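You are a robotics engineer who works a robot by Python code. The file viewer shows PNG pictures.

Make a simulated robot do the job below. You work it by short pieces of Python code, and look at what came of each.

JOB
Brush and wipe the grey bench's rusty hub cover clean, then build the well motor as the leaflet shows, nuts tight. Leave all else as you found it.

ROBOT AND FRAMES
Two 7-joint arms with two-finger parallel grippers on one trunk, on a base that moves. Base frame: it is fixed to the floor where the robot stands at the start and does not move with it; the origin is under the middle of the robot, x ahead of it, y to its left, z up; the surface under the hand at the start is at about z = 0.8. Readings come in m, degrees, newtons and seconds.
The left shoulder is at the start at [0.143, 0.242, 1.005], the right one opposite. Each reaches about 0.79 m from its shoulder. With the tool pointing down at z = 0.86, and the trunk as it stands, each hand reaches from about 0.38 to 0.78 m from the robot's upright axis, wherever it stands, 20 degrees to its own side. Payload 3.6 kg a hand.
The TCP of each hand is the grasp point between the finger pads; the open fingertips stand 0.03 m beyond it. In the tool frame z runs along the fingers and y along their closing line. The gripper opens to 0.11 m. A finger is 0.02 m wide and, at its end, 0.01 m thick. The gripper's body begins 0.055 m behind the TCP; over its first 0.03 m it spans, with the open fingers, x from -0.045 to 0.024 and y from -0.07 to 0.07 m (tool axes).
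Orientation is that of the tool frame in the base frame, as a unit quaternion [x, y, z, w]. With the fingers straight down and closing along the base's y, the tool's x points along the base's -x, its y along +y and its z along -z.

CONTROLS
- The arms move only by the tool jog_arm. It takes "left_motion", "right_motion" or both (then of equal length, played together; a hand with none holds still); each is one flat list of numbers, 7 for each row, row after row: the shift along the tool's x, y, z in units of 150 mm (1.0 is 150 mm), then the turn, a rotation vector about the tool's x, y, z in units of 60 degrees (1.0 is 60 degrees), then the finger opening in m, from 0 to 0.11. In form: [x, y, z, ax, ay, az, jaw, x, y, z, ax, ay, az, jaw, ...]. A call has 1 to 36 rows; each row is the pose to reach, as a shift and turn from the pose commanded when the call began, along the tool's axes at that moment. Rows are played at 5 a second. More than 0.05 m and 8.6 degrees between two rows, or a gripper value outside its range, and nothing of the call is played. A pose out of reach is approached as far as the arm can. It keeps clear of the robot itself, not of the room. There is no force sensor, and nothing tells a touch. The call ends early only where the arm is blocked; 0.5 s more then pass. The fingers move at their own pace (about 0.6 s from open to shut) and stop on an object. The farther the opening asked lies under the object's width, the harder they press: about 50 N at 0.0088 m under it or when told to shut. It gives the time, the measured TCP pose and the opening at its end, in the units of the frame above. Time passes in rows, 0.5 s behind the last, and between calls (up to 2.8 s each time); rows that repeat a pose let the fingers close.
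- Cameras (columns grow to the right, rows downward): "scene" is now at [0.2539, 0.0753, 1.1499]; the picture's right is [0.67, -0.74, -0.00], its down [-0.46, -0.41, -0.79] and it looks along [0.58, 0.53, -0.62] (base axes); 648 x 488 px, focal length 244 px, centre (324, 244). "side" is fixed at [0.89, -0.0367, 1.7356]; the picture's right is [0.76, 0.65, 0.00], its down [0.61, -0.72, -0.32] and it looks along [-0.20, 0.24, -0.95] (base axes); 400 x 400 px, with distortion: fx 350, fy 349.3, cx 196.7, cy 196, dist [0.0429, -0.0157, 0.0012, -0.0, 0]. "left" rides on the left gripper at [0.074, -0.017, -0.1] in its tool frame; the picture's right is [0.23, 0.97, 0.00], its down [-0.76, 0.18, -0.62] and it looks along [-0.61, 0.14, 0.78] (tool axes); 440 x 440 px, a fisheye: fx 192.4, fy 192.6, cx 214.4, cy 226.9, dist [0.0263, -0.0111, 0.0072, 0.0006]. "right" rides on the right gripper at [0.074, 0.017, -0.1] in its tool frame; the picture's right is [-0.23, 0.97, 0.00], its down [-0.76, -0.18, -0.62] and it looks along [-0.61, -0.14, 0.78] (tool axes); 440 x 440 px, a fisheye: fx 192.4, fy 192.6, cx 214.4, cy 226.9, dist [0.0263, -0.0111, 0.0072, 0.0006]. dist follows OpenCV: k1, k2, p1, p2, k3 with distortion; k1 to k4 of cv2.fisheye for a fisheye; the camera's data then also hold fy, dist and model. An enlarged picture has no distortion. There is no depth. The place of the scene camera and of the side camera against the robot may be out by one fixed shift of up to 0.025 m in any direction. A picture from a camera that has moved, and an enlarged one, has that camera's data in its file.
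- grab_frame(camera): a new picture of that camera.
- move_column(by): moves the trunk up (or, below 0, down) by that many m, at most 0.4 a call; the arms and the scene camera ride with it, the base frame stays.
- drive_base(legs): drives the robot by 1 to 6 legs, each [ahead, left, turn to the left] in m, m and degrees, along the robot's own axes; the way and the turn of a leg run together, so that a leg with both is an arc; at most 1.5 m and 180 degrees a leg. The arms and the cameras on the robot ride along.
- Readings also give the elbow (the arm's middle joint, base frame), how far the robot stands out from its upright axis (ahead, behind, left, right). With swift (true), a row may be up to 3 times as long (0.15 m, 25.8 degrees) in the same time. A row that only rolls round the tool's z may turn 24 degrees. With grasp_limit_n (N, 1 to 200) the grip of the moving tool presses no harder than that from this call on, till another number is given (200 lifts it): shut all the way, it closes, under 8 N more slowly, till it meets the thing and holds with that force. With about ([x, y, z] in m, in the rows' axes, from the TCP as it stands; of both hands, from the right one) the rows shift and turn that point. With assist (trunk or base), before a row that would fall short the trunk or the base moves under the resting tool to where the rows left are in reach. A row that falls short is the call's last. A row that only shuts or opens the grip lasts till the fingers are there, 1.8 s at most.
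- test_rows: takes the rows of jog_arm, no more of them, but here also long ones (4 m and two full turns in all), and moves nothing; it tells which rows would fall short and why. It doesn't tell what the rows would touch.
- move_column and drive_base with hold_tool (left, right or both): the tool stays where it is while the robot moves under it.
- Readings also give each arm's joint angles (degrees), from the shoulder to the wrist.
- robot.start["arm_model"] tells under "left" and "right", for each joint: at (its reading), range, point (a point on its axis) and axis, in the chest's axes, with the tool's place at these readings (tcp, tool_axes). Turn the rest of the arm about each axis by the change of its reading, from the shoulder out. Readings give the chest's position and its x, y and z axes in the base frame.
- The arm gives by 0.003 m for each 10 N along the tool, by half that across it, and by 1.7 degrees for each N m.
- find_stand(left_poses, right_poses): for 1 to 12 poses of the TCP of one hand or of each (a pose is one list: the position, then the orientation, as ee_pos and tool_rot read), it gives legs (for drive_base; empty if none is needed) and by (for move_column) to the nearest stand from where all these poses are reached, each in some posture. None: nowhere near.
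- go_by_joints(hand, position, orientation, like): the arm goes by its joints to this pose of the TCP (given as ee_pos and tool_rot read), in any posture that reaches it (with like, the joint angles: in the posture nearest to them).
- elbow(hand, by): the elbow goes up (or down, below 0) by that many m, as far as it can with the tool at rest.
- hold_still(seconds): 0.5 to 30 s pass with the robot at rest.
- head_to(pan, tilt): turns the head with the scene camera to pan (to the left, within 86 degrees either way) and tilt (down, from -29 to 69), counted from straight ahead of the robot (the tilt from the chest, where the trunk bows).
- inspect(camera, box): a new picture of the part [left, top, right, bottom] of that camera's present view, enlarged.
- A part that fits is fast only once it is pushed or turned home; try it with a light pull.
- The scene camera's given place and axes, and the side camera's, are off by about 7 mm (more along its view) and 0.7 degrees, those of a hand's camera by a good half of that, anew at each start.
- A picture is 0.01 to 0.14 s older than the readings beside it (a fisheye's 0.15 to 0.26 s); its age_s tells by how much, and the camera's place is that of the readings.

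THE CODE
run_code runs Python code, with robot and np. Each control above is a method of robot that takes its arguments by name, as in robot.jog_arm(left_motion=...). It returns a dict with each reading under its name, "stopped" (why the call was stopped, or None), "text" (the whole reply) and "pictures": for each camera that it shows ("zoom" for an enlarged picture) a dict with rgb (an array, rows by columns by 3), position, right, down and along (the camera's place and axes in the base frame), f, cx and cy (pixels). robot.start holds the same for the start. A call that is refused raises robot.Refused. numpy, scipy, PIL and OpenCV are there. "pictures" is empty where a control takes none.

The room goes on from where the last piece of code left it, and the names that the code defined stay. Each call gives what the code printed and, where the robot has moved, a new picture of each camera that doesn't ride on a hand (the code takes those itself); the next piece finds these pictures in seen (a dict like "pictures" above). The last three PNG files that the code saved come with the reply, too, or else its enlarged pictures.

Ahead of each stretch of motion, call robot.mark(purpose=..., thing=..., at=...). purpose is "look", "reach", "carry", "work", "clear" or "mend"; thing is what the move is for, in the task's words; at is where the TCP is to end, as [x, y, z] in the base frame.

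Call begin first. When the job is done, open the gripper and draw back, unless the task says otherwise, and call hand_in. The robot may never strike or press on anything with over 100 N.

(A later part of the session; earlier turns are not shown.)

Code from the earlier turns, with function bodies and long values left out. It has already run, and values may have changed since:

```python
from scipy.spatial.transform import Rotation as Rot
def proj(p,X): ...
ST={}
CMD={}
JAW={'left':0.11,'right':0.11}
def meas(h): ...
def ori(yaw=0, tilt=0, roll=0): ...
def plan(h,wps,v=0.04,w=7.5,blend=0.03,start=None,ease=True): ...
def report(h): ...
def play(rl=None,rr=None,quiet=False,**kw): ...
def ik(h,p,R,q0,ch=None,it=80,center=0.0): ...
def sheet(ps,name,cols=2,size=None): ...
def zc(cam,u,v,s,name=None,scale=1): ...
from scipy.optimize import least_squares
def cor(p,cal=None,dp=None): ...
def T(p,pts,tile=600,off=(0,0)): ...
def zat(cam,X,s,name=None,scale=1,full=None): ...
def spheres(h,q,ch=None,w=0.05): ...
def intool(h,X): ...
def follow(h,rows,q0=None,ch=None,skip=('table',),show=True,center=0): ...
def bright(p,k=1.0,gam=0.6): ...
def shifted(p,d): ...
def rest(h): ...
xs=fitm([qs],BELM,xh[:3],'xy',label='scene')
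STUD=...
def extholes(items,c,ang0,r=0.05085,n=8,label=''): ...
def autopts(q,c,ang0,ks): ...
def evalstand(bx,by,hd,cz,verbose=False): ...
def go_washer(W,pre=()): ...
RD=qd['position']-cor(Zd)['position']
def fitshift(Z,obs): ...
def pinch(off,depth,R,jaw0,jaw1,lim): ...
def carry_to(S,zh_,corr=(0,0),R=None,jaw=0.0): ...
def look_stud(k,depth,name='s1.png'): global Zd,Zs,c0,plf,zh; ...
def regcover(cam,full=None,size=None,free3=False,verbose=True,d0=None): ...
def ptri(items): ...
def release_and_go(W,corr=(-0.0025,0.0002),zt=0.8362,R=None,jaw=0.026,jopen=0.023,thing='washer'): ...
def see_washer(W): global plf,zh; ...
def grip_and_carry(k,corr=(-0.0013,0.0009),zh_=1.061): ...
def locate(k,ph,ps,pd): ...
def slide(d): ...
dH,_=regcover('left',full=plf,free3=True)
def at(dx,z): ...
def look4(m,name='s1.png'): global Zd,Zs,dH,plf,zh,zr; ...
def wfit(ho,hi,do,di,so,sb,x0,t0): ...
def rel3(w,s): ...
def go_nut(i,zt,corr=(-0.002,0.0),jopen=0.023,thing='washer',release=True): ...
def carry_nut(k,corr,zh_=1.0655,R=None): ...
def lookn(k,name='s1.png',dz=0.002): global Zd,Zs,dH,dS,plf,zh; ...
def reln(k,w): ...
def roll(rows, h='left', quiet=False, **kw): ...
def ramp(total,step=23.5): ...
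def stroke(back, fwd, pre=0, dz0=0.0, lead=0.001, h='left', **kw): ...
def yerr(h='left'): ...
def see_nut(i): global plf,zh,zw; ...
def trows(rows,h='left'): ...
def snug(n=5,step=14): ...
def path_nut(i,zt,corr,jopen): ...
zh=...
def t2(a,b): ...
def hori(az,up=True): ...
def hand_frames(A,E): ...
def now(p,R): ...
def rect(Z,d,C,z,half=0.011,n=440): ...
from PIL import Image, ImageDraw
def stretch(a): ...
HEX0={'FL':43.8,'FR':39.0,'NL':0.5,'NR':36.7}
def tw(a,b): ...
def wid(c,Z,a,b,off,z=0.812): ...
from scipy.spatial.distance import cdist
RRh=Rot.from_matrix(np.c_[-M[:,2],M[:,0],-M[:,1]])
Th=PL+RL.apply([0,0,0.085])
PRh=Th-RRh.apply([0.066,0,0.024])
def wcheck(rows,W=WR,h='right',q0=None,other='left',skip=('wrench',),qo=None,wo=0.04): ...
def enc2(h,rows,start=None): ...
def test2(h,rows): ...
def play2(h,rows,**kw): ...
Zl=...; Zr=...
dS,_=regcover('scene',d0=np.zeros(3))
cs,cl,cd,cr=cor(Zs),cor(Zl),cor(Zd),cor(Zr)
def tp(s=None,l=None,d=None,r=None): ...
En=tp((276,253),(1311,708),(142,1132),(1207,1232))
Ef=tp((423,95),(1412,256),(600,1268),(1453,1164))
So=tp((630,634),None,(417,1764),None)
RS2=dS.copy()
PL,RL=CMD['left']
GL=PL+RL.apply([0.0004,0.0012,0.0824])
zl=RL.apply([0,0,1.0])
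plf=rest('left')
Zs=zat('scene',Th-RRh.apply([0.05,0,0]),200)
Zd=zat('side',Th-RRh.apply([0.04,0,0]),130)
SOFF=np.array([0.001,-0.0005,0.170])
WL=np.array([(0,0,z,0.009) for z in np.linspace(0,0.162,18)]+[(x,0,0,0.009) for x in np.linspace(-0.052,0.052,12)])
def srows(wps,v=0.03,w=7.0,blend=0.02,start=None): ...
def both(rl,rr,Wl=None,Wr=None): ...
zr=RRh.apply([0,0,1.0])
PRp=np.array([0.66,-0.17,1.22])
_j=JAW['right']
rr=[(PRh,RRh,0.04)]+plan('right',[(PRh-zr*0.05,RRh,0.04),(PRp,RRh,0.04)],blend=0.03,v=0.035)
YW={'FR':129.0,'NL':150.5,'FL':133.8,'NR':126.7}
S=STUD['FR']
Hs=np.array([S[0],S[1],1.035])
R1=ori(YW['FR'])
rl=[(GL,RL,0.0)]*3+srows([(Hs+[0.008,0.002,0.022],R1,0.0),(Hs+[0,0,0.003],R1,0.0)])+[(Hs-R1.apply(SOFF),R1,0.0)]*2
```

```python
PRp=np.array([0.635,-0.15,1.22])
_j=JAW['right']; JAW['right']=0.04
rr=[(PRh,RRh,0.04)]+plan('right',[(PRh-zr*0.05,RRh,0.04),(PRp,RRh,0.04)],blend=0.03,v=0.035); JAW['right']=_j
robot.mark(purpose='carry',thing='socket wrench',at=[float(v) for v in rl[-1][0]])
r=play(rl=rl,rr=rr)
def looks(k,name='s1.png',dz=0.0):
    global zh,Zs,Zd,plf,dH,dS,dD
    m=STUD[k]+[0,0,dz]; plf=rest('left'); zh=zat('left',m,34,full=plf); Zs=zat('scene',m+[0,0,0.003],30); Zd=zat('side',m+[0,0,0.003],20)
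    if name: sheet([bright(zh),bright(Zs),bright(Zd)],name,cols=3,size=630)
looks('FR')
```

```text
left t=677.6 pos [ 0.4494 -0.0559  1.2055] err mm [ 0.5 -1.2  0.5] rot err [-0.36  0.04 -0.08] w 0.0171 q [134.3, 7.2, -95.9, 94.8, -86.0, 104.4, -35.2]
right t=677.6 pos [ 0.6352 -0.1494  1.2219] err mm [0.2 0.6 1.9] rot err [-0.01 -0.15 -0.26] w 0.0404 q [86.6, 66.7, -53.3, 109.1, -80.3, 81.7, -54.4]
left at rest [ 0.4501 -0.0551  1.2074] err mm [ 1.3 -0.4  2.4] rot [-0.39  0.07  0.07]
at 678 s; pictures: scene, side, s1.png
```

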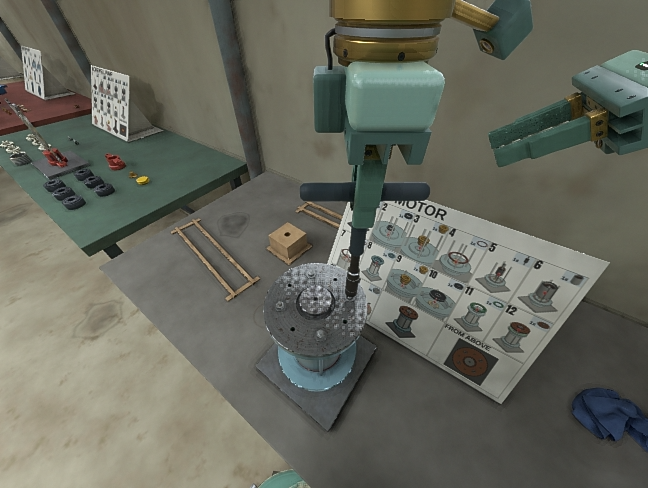

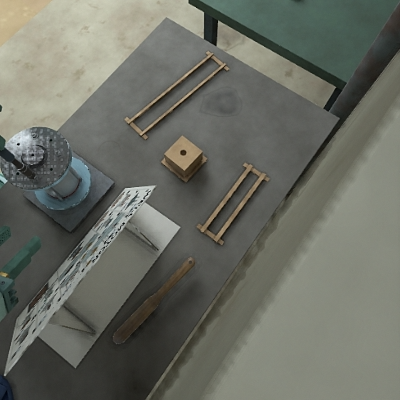

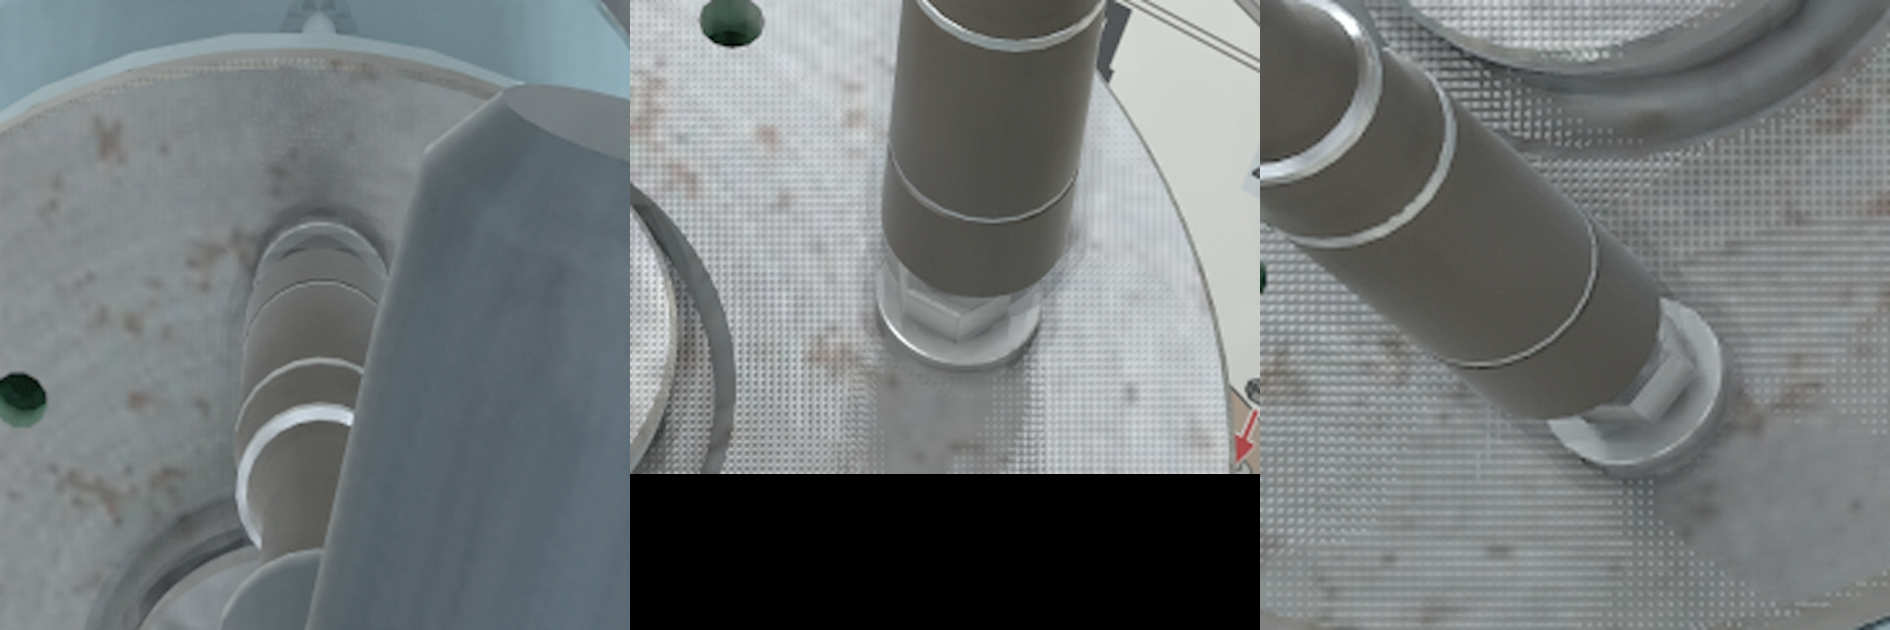

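```python
import cv2
from scipy.ndimage import gaussian_filter, map_coordinates
dS,_=regcover('scene',d0=RS2); dD,_=regcover('side',d0=RD)
def outline(q,C,r,ax=np.array([0,0,1.0]),L=0.028):
    v=q['position']-C; v=v-ax*(v@ax); v/=np.linalg.norm(v); u=np.cross(ax,v)
    a=np.radians(np.linspace(-65,65,21)); rim=C+(r-0.0003)*(np.cos(a)[:,None]*v+np.sin(a)[:,None]*u)
    t=np.linspace(0.003,L,14)[:,None]
    return [rim,C+r*u+t*ax,C-r*u+t*ax]
def fitsock(views,C0,r0=0.0086,fixr=False,show=True,rng=(14,7,4)):
    G=[gaussian_filter(Z['rgb'].astype(float).mean(2),1.3) for Z,d in views]; Q=[shifted(Z,d) for Z,d in views]
    x=np.r_[C0,r0]
    for R_ in rng:
        obs=[]
        for g,q in zip(G,Q):
            parts=outline(q,x[:3],x[3]); mid=proj(q,x[:3]+[0,0,0.01])[0]; o=[]
            for P in parts:
                uv=proj(q,P); t=np.gradient(uv,axis=0); n=np.c_[t[:,1],-t[:,0]]; n/=np.linalg.norm(n,axis=1)[:,None]; n*=np.sign(((uv-mid)*n).sum(1))[:,None]
                s=np.arange(-R_,R_+0.01,0.25); pts=uv[:,None]+n[:,None]*s[None,:,None]
                pr=map_coordinates(g,[pts[...,1],pts[...,0]],order=1,mode='nearest'); gr=np.gradient(pr,axis=1)*4; j=gr.argmax(1); st=gr.max(1)
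                ok=(st>2.0)&(uv[:,0]>3)&(uv[:,1]>3)&(uv[:,0]<g.shape[1]-4)&(uv[:,1]<g.shape[0]-4)
                o.append((uv+n*s[j][:,None],n,ok))
            obs.append(o)
        def f(y):
            y=np.r_[y,r0] if fixr else y; e=[]
            for q,o in zip(Q,obs):
                for P,(uv,n,ok) in zip(outline(q,y[:3],y[3]),o): e.append((((proj(q,P)-uv)*n).sum(1))[ok])
            return np.concatenate(e)
        s_=least_squares(f,x[:3] if fixr else x,x_scale=0.001,loss='soft_l1',f_scale=0.7); x=np.r_[s_.x,r0] if fixr else s_.x
    print('socket',x.round(4),'n',len(s_.fun),'med res %.2f'%np.median(np.abs(s_.fun)))
    if show:
        ims=[]
        for (Z,d),q in zip(views,Q):
            im=np.ascontiguousarray(bright(Z)['rgb']).copy(); sc_=900/im.shape[1]; im=cv2.resize(im,None,fx=sc_,fy=sc_,interpolation=cv2.INTER_CUBIC)
            for P in outline(q,x[:3],x[3]):
                for u,v in (proj(q,P)+.5)*sc_: cv2.circle(im,(int(u),int(v)),2,(255,0,0),-1)
            if show is not True:
                k=show; a=np.radians(HEX[k]+60*np.arange(6))
                for z in (1.0222,1.0267):
                    for u,v in (proj(q,np.c_[NUT[k][0]+0.00577*np.cos(a),NUT[k][1]+0.00577*np.sin(a),np.full(6,z)])+.5)*sc_: cv2.circle(im,(int(u),int(v)),2,(0,255,0),-1)
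            pad=np.zeros((900,900,3),np.uint8); pad[:im.shape[0],:im.shape[1]]=im[:900,:900]; ims.append(pad)
        Image.fromarray(np.hstack(ims)).save('s2.png')
    return x
HEX=dict(HEX0); NUT={k:STUD[k][:2]+np.array(o)/1000 for k,o in (('FL',(-0.05,-0.2)),('FR',(-0.05,-0.45)),('NL',(-0.35,-0.1)),('NR',(0,-0.1)))}
x=fitsock([(Zs,dS),(Zd,dD)],np.r_[NUT['FR'],1.035],show='FR',rng=(22,10,5,3)); print('to go mm',np.round((NUT['FR']-x[:2])*1000,2))
```

```text
scene holes 4 shift mm [-1.15  0.4   0.  ] res 2.0
side holes 4 shift mm [-0.75  0.23  0.  ] res 0.9
socket [ 0.4501 -0.0563  1.0347  0.0086] n 96 med res 0.91
to go mm [-0.26  0.6 ]
at 678 s; pictures: s2.png
```

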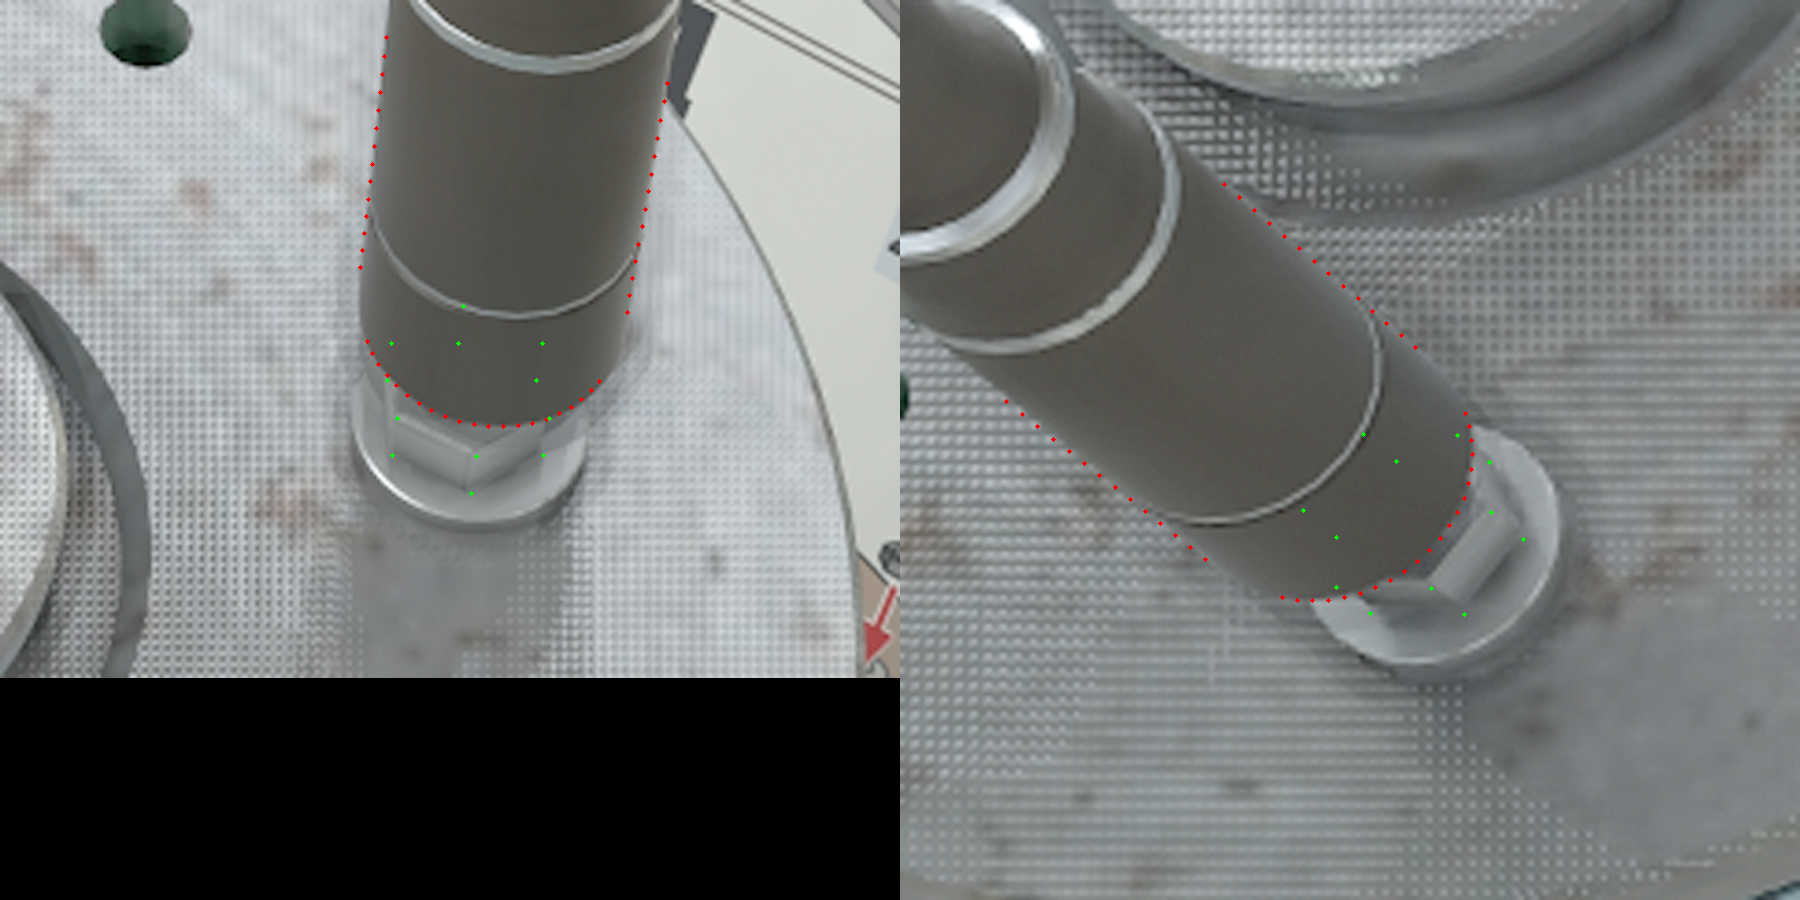

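```python
def meas_sock(k,z0,show=True):
    global dS,dD,xs
    looks(k,None); a,_=regcover('scene',d0=RS2,verbose=False); b,_=regcover('side',d0=RD,verbose=False)
    print('reg',None if a is None else np.round(a*1000,2),None if b is None else np.round(b*1000,2))
    if a is not None and np.linalg.norm(a-dS)<0.0012: dS=a
    if b is not None and np.linalg.norm(b-dD)<0.0006: dD=b
    xs=fitsock([(Zs,dS),(Zd,dD)],np.r_[NUT[k],z0],fixr=True,show=k if show else False,rng=(20,10,5,3)); d=NUT[k]-xs[:2]
    print('to go mm',np.round(d*1000,2),'socket end z %.4f'%xs[2]); return d
def shift(d,n=2,hold=1):
    p,R=CMD['left']; d=np.array(d,float); rows=[(p+np.r_[d[:2],d[2]*(i+1)/n],R,0.0) for i in range(n)]
    return play(rl=rows+[rows[-1]]*hold)
robot.mark(purpose='work',thing='nut',at=[float(NUT['FR'][0]),float(NUT['FR'][1]),1.193])
shift([-0.0003,0.0006,-0.0063]); d=meas_sock('FR',1.0285)
```

```text
left t=678.5 pos [ 0.45   -0.0547  1.1993] err mm [ 1.4 -0.6  0.6] rot err [-0.36  0.04  0.07] w 0.0171 q [133.6, 7.4, -96.1, 95.6, -86.3, 103.6, -34.3]
left at rest [ 0.4495 -0.0534  1.1994] err mm [0.9 0.7 0.7] rot [-0.39  0.07  0.16]
reg [-1.16  0.36  0.  ] [-0.75  0.23  0.  ]
socket [ 0.4503 -0.0553  1.0242  0.0086] n 90 med res 1.27
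to go mm [-0.49 -0.38] socket end z 1.0242
at 678 s; pictures: scene, side, s2.png
```

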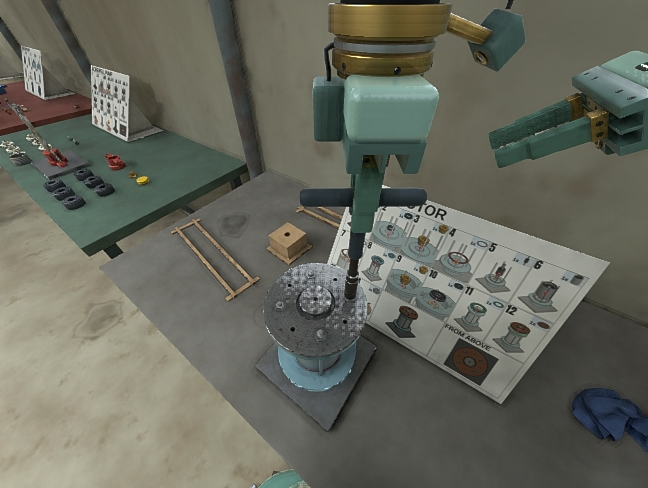

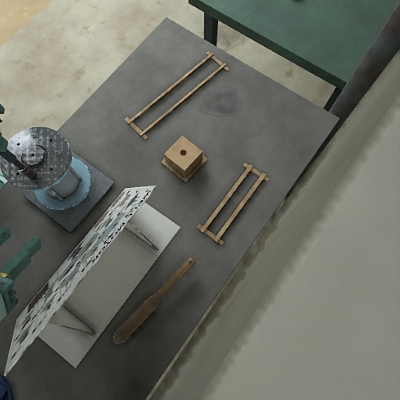

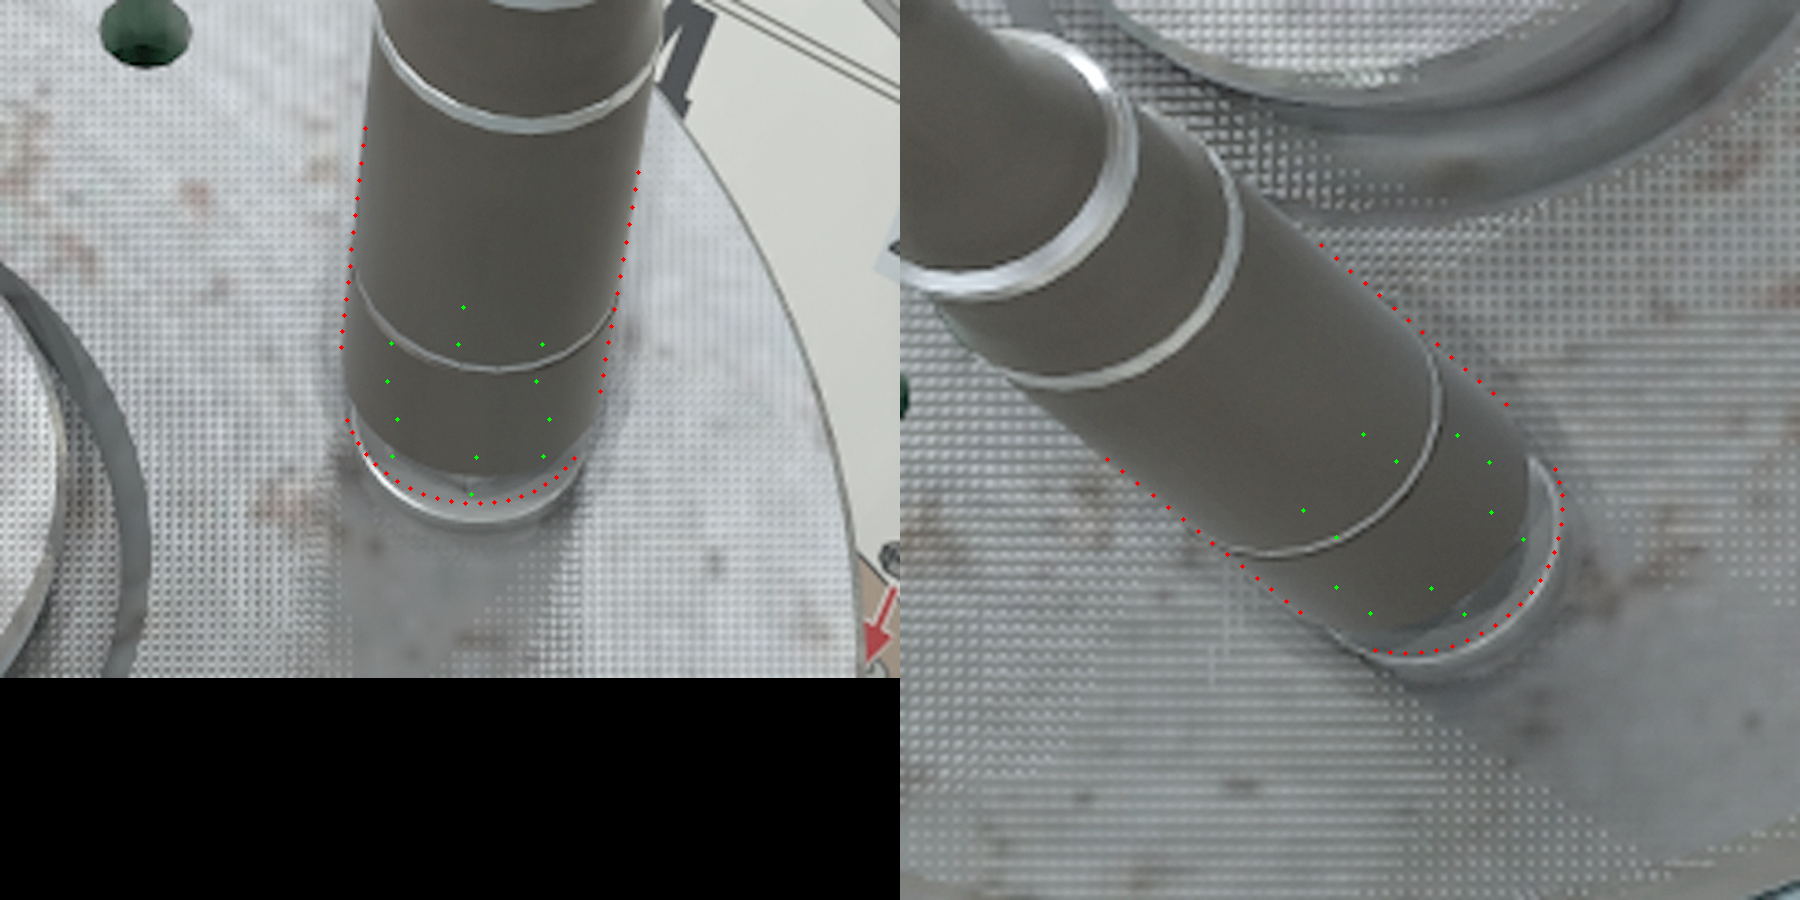

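```python
def arc(q,C,r,half=62,n=25):
    v=q['position']-C; v[2]=0; v/=np.linalg.norm(v); u=np.cross([0,0,1.0],v); a=np.radians(np.linspace(-half,half,n))
    return C+r*(np.cos(a)[:,None]*v+np.sin(a)[:,None]*u)
def fitring(views,C0,r0,fixr=True,rng=(18,8,4,3),half=62):
    G=[gaussian_filter(Z['rgb'].astype(float).mean(2),1.0)-gaussian_filter(Z['rgb'].astype(float).mean(2),4.0) for Z,d in views]; Q=[shifted(Z,d) for Z,d in views]; x=np.r_[C0,r0]
    for R_ in rng:
        obs=[]
        for g,q in zip(G,Q):
            uv=proj(q,arc(q,x[:3],x[3],half)); t=np.gradient(uv,axis=0); n=np.c_[t[:,1],-t[:,0]]; n/=np.linalg.norm(n,axis=1)[:,None]
            s=np.arange(-R_,R_+0.01,0.2); pts=uv[:,None]+n[:,None]*s[None,:,None]; pr=map_coordinates(g,[pts[...,1],pts[...,0]],order=1,mode='constant')
            obs.append((uv+n*s[pr.argmax(1)][:,None],n,pr.max(1)>3))
        def f(y):
            y=np.r_[y,r0] if fixr else y
            return np.concatenate([(((proj(q,arc(q,y[:3],y[3],half))-uv)*n).sum(1))[ok] for q,(uv,n,ok) in zip(Q,obs)])
        s_=least_squares(f,x[:3] if fixr else x,x_scale=0.001,loss='soft_l1',f_scale=0.5); x=np.r_[s_.x,r0] if fixr else s_.x
    print('ring',np.round(x*1000,2),'n',len(s_.fun),'med res %.2f'%np.median(np.abs(s_.fun))); return x
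V=[(Zs,dS),(Zd,dD)]
g1=fitring(V,np.r_[NUT['FR'],1.0415],0.0084,fixr=False); g1b=fitring(V,np.r_[NUT['FR'],1.0415],0.0085)
g2=fitring(V,np.r_[NUT['FR'],1.068],0.0086,fixr=False,rng=(25,10,6,5)); print(NUT['FR'])
def draw(V,rings,k=None,name='s2.png'):
    ims=[]
    for Z,d in V:
        q=shifted(Z,d); im=np.ascontiguousarray(bright(Z)['rgb']).copy(); sc_=900/im.shape[1]; im=cv2.resize(im,None,fx=sc_,fy=sc_,interpolation=cv2.INTER_CUBIC)
        for x in rings:
            for u,v in (proj(q,arc(q,x[:3],x[3],n=13))+.5)*sc_: cv2.circle(im,(int(u),int(v)),2,(255,0,0),-1)
        pad=np.zeros((900,900,3),np.uint8); pad[:im.shape[0],:im.shape[1]]=im[:900,:900]; ims.append(pad)
    Image.fromarray(np.hstack(ims)).save(name)
draw(V,[g1,g2,np.r_[g1[:2],g1[2]-0.0133,0.0083]])
```

```text
ring [ 449.91  -55.43 1041.19    8.55] n 50 med res 0.21
ring [ 449.92  -55.43 1041.1     8.5 ] n 50 med res 0.21
ring [ 449.96  -55.33 1068.      8.69] n 50 med res 0.44
[ 0.4499 -0.0556]
at 678 s; pictures: s2.png
```

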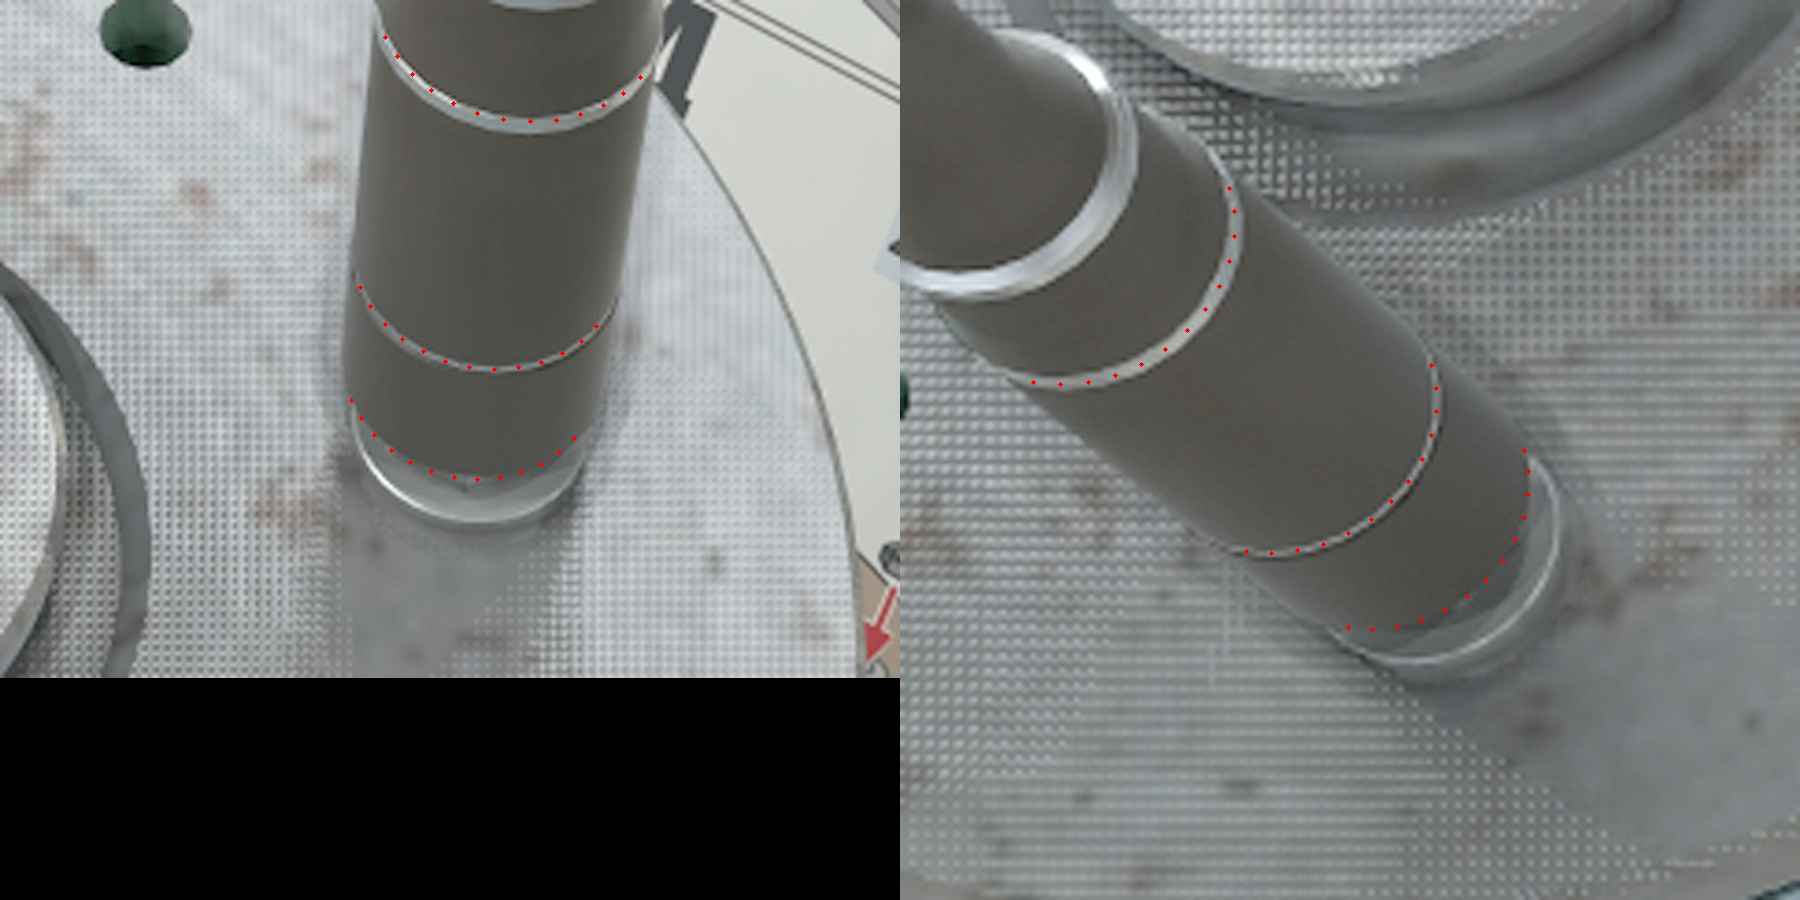

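```python
def meas_sock(k,z0,show=True):
    global dS,dD,xs
    looks(k,None); a,_=regcover('scene',d0=RS2,verbose=False); b,_=regcover('side',d0=RD,verbose=False)
    print('reg',None if a is None else np.round(a*1000,2),None if b is None else np.round(b*1000,2))
    if a is not None and np.linalg.norm(a-dS)<0.0012: dS=a
    if b is not None and np.linalg.norm(b-dD)<0.0006: dD=b
    V=[(Zs,dS),(Zd,dD)]; g=fitring(V,np.r_[NUT[k],z0+0.0133],0.00855,rng=(24,10,4,3)); xs=g[:3]-[0,0,0.0133]; d=NUT[k]-xs[:2]
    if show: draw(V,[g,np.r_[xs,0.0083]])
    print('to go mm',np.round(d*1000,2),'socket end z %.4f'%xs[2]); return d
shift([0,-0.0001,-0.0055],n=3); d=meas_sock('FR',1.0235)
```

```text
left t=679.3 pos [ 0.449  -0.0561  1.1979] err mm [ 0.4 -1.9  4.7] rot err [-0.41 -0.06  0.07] w 0.0171 q [133.5, 7.2, -96.2, 95.7, -86.5, 103.5, -34.1]
left at rest [ 0.4494 -0.055   1.1982] err mm [ 0.9 -0.7  5. ] rot [-0.28 -0.04  0.18]
reg [-1.06  0.21  0.  ] [-0.75  0.23  0.  ]
ring [ 449.84  -55.87 1040.35    8.55] n 50 med res 0.37
to go mm [0.01 0.22] socket end z 1.0271
at 679 s; pictures: scene, side, s2.png
```

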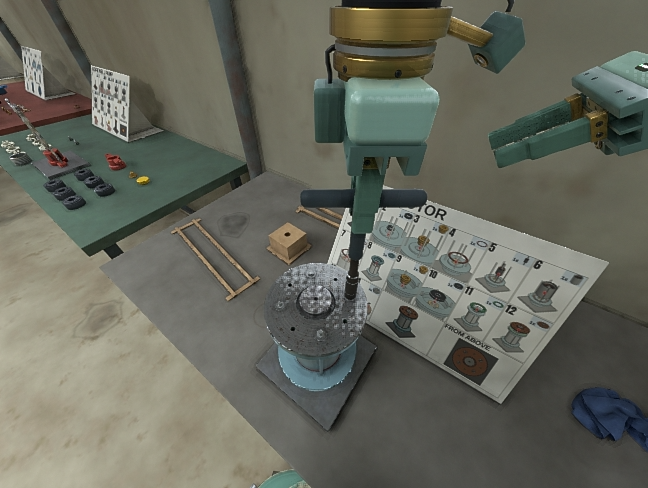

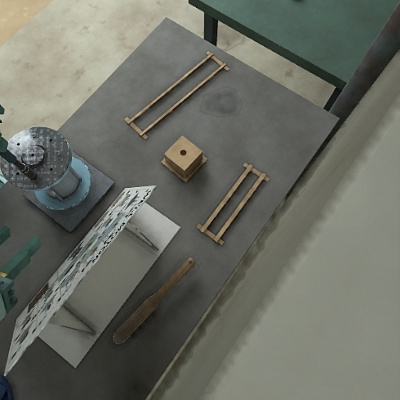

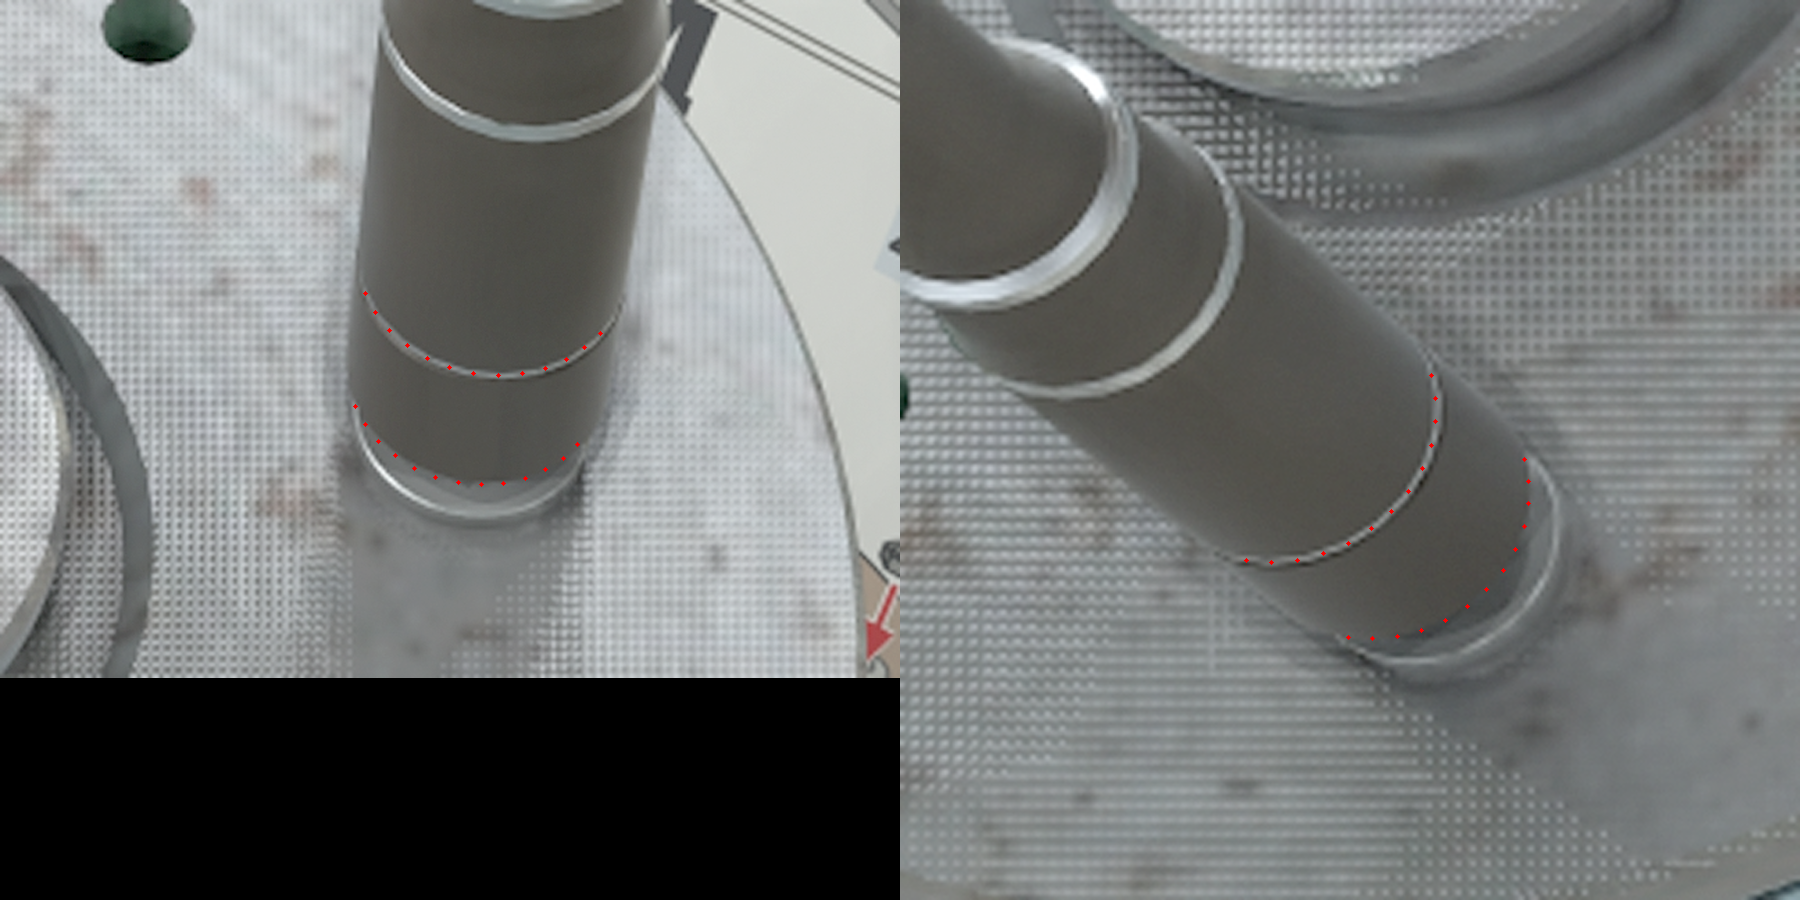

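```python
def twist(steps):
    # steps: (shift of the socket end, turn clockwise), both counted from the pose commanded now
    p,R=CMD['left']; s=p+R.apply(SOFF); rows=[]
    for d_,a in steps:
        R_=Rot.from_euler('z',-a,degrees=True)*R; rows.append((s+np.array(d_,float)-R_.apply(SOFF),R_,0.0))
    return play(rl=rows)
o=np.array([-0.0001,0.0004,0.0025])
r=twist([(o,-4),(o,4),(o-[0,0,0.001],0),(o-[0,0,0.0022],0),(o-[0,0,0.0022],0)]); d=meas_sock('FR',1.025)
```

```text
left t=680.5 pos [ 0.4493 -0.0541  1.1929] err mm [ 0.8 -0.3 -0.6] rot err [-0.16  0.2  -0.08] w 0.0171 q [133.1, 7.4, -96.3, 96.3, -86.8, 103.0, -33.7]
left at rest [ 0.4495 -0.0535  1.1942] err mm [1.  0.3 0.7] rot [-0.18  0.07 -0.07]
reg [-1.04  0.26  0.  ] [-0.75  0.24  0.  ]
ring [ 449.71  -55.07 1035.67    8.55] n 50 med res 0.43
to go mm [ 0.14 -0.58] socket end z 1.0224
at 680 s; pictures: scene, side, s2.png
```

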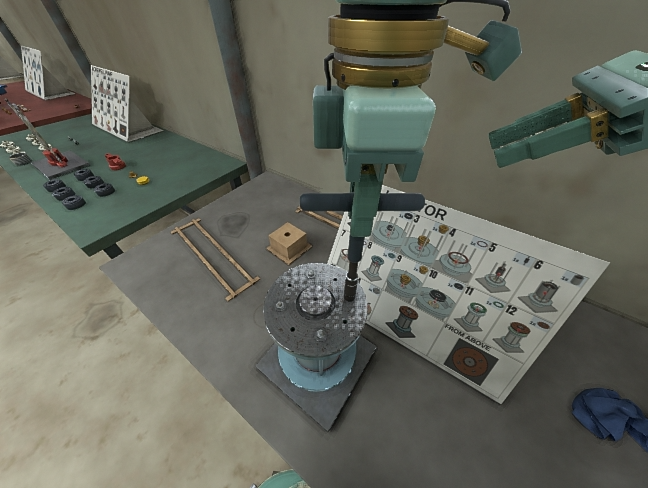

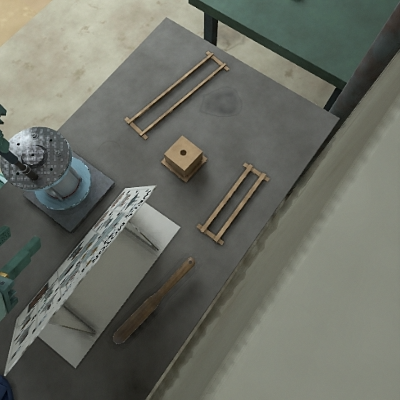

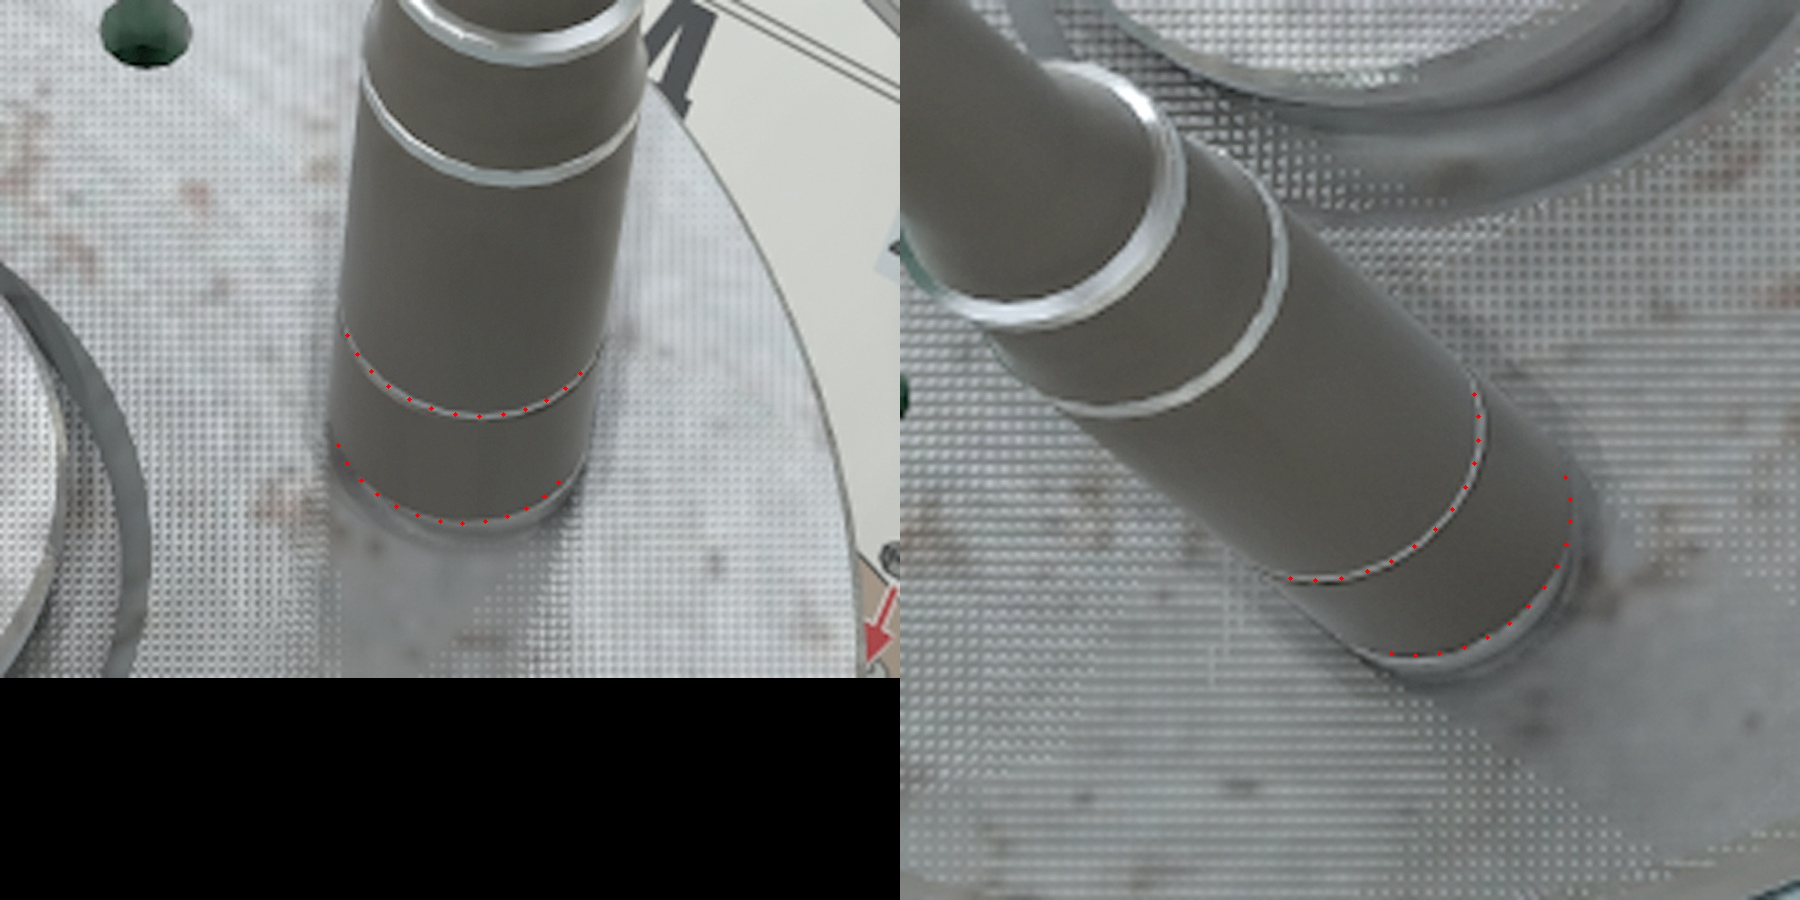

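```python
def barpic():
    f=rest('left'); p,R=meas('left'); return zc('left',*BUV,90),f
plf=rest('left'); p,R=meas('left'); BUV=tuple(proj(cor(plf),p+R.apply([0.052,0,0]))[0]); B0,_=barpic()
def bar_edges(Z):
    g=Z['rgb'].astype(float); m=gaussian_filter(g[...,2]-g[...,0],2.0); return m
TURN={}; LOG=[]
def turn(k,a,press=0.0,n=None):
    n=n or max(2,int(np.ceil(abs(a)/7))); r=twist([((0,0,-press),a*(i+1)/n) for i in range(n)]+[((0,0,-press),a)]); TURN[k]=TURN.get(k,0)+a
    y1=yerr(); Z,_=barpic(); y2=yerr(); LOG.append((k,TURN[k],y1,y2,ST['left_gripper_width'],Z)); print(k,'turned',TURN[k],'lag %.2f %.2f'%(y1,y2),'w',ST['left_gripper_width']); return r
robot.mark(purpose='work',thing='nut',at=[float(v) for v in CMD['left'][0]])
turn('FR',20,press=0.001)
if LOG[-1][3]<1.2 and LOG[-1][4]<0.018: turn('FR',14)
sheet([bright(B0)]+[bright(l[5]) for l in LOG],'s1.png',cols=3,size=600)
```

```text
left at rest [ 0.4495 -0.0535  1.1942] err mm [1.  0.3 0.7] rot [-0.18  0.07 -0.07]
left at rest [ 0.4495 -0.0535  1.1942] err mm [1.  0.3 0.7] rot [-0.18  0.07 -0.07]
left t=681.4 pos [ 0.4493 -0.0538  1.1929] err mm [ 0.6 -0.3  0.4] rot err [-0.25  0.04  0.95] w 0.0171 q [132.8, 7.5, -96.1, 96.3, -87.2, 103.3, -52.6]
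left at rest [ 0.4496 -0.0545  1.1943] err mm [ 0.9 -0.9  1.8] rot [-0.28  0.1   1.13]
FR turned 20 lag 0.95 1.13 w 0.0171
left t=682.3 pos [ 0.4496 -0.0544  1.1932] err mm [ 0.7 -1.1  0.7] rot err [-0.   -0.    0.84] w 0.0171 q [132.7, 7.2, -96.0, 95.9, -87.4, 103.7, -67.0]
left at rest [ 0.4514 -0.0536  1.1947] err mm [ 2.5 -0.2  2.2] rot [0.   0.14 0.95]
FR turned 34 lag 0.84 0.95 w 0.0171
at 682 s; pictures: scene, side, s1.png
```

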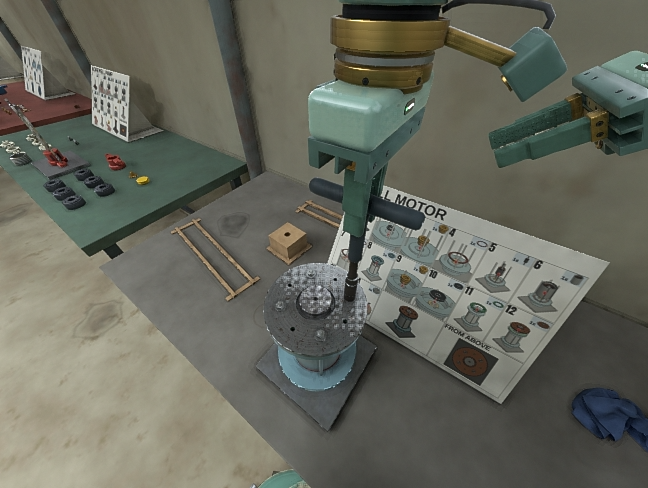

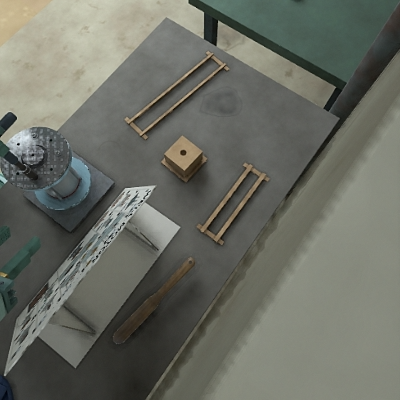

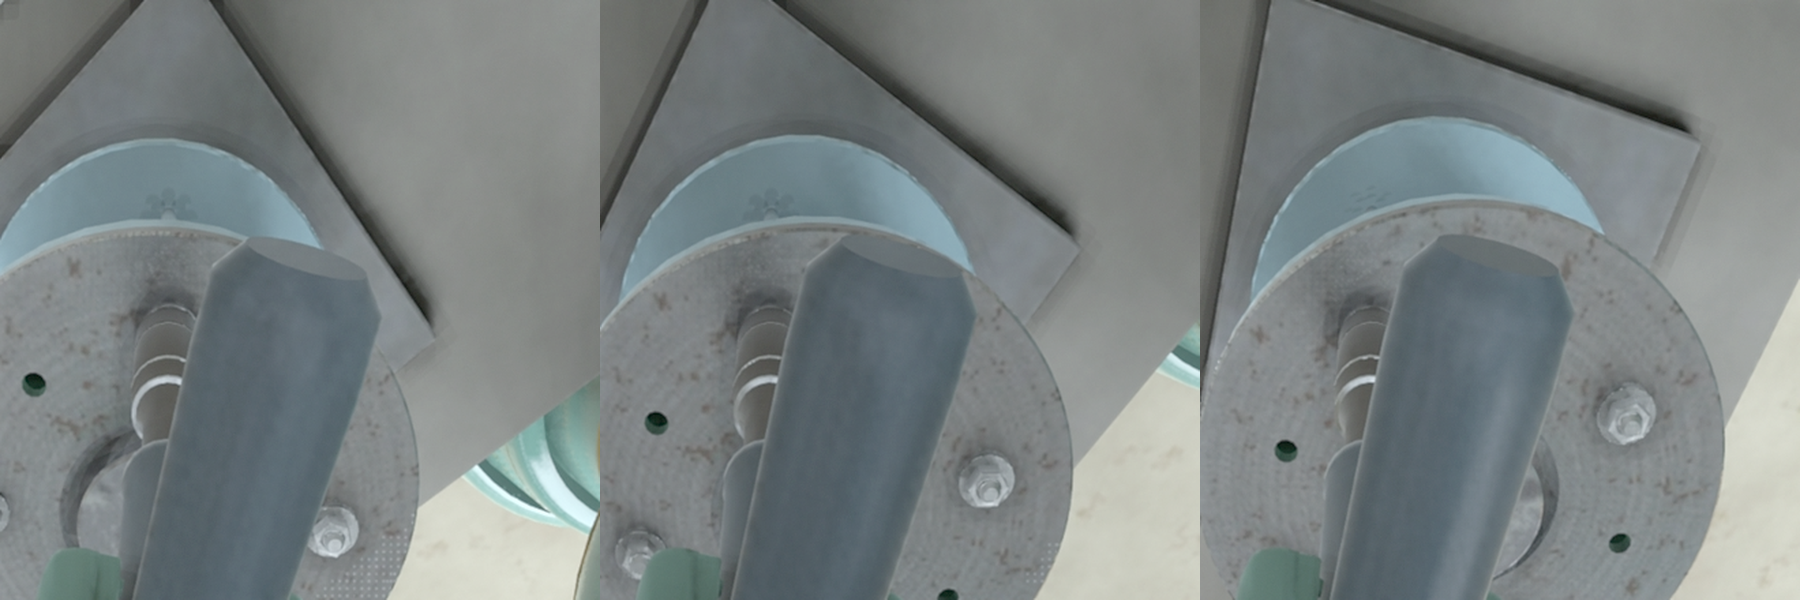

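```python
def barshift(Z):
    out=[]
    for im in (B0,Z):
        g=im['rgb'].astype(float); m=gaussian_filter(g[...,2]-g[...,0],1.5); H=g.shape[0]; s=H/600
        xs_=[]
        for v in range(int(330*s),int(400*s),4):
            a=int((330-(v/s-330)*0.33)*s); pr=m[v,a:a+int(75*s)]; gr=-np.gradient(pr); j=gr.argmax(); w=gr[max(0,j-3):j+4].clip(0); xs_.append(a+(np.arange(max(0,j-3),max(0,j-3)+len(w))*w).sum()/w.sum())
        out.append(np.array(xs_))
    return round(float(np.median(out[1]-out[0])),2)
for i in range(2):
    if LOG[-1][3]>1.9 or LOG[-1][4]>0.0178: break
    turn('FR',16)
for l in LOG: print(l[:5],barshift(l[5]))
d=meas_sock('FR',1.0224)
sheet([bright(B0)]+[bright(l[5]) for l in LOG[-2:]],'s1.png',cols=3,size=600)
```

```text
left t=683.3 pos [ 0.4493 -0.0543  1.1932] err mm [ 0.1 -1.1  0.7] rot err [-0.07  0.09  1.51] w 0.0172 q [132.5, 7.2, -95.8, 96.0, -87.8, 103.8, -82.3]
left at rest [ 0.4508 -0.0542  1.1933] err mm [ 1.6 -1.   0.8] rot [-0.05  0.06  1.4 ]
FR turned 50 lag 1.51 1.40 w 0.0172
left t=684.3 pos [ 0.4493 -0.0543  1.1932] err mm [-0.2 -1.1  0.7] rot err [0.   0.   1.93] w 0.0172 q [132.4, 7.3, -95.6, 96.1, -88.0, 104.0, -97.8]
left at rest [ 0.4497 -0.0542  1.194 ] err mm [ 0.2 -1.   1.5] rot [ 0.05 -0.01  2.03]
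FR turned 66 lag 1.93 2.03 w 0.0172
('FR', 20, 0.950251857527045, 1.1261628036119962, 0.0171) -3.72
('FR', 34, 0.8381391681974482, 0.9537589286397709, 0.0171) -6.22
('FR', 50, 1.5063700238579751, 1.4017189544466282, 0.0172) -10.89
('FR', 66, 1.933598906714106, 2.025593308964797, 0.0172) -13.44
left at rest [ 0.4497 -0.0542  1.194 ] err mm [ 0.2 -1.   1.5] rot [ 0.05 -0.01  2.03]
reg [-1.13  0.22  0.  ] [-0.8   0.28  0.  ]
ring [ 449.56  -55.4  1035.6     8.55] n 50 med res 0.40
to go mm [ 0.29 -0.25] socket end z 1.0223
at 684 s; pictures: scene, side, s2.png, s1.png
```

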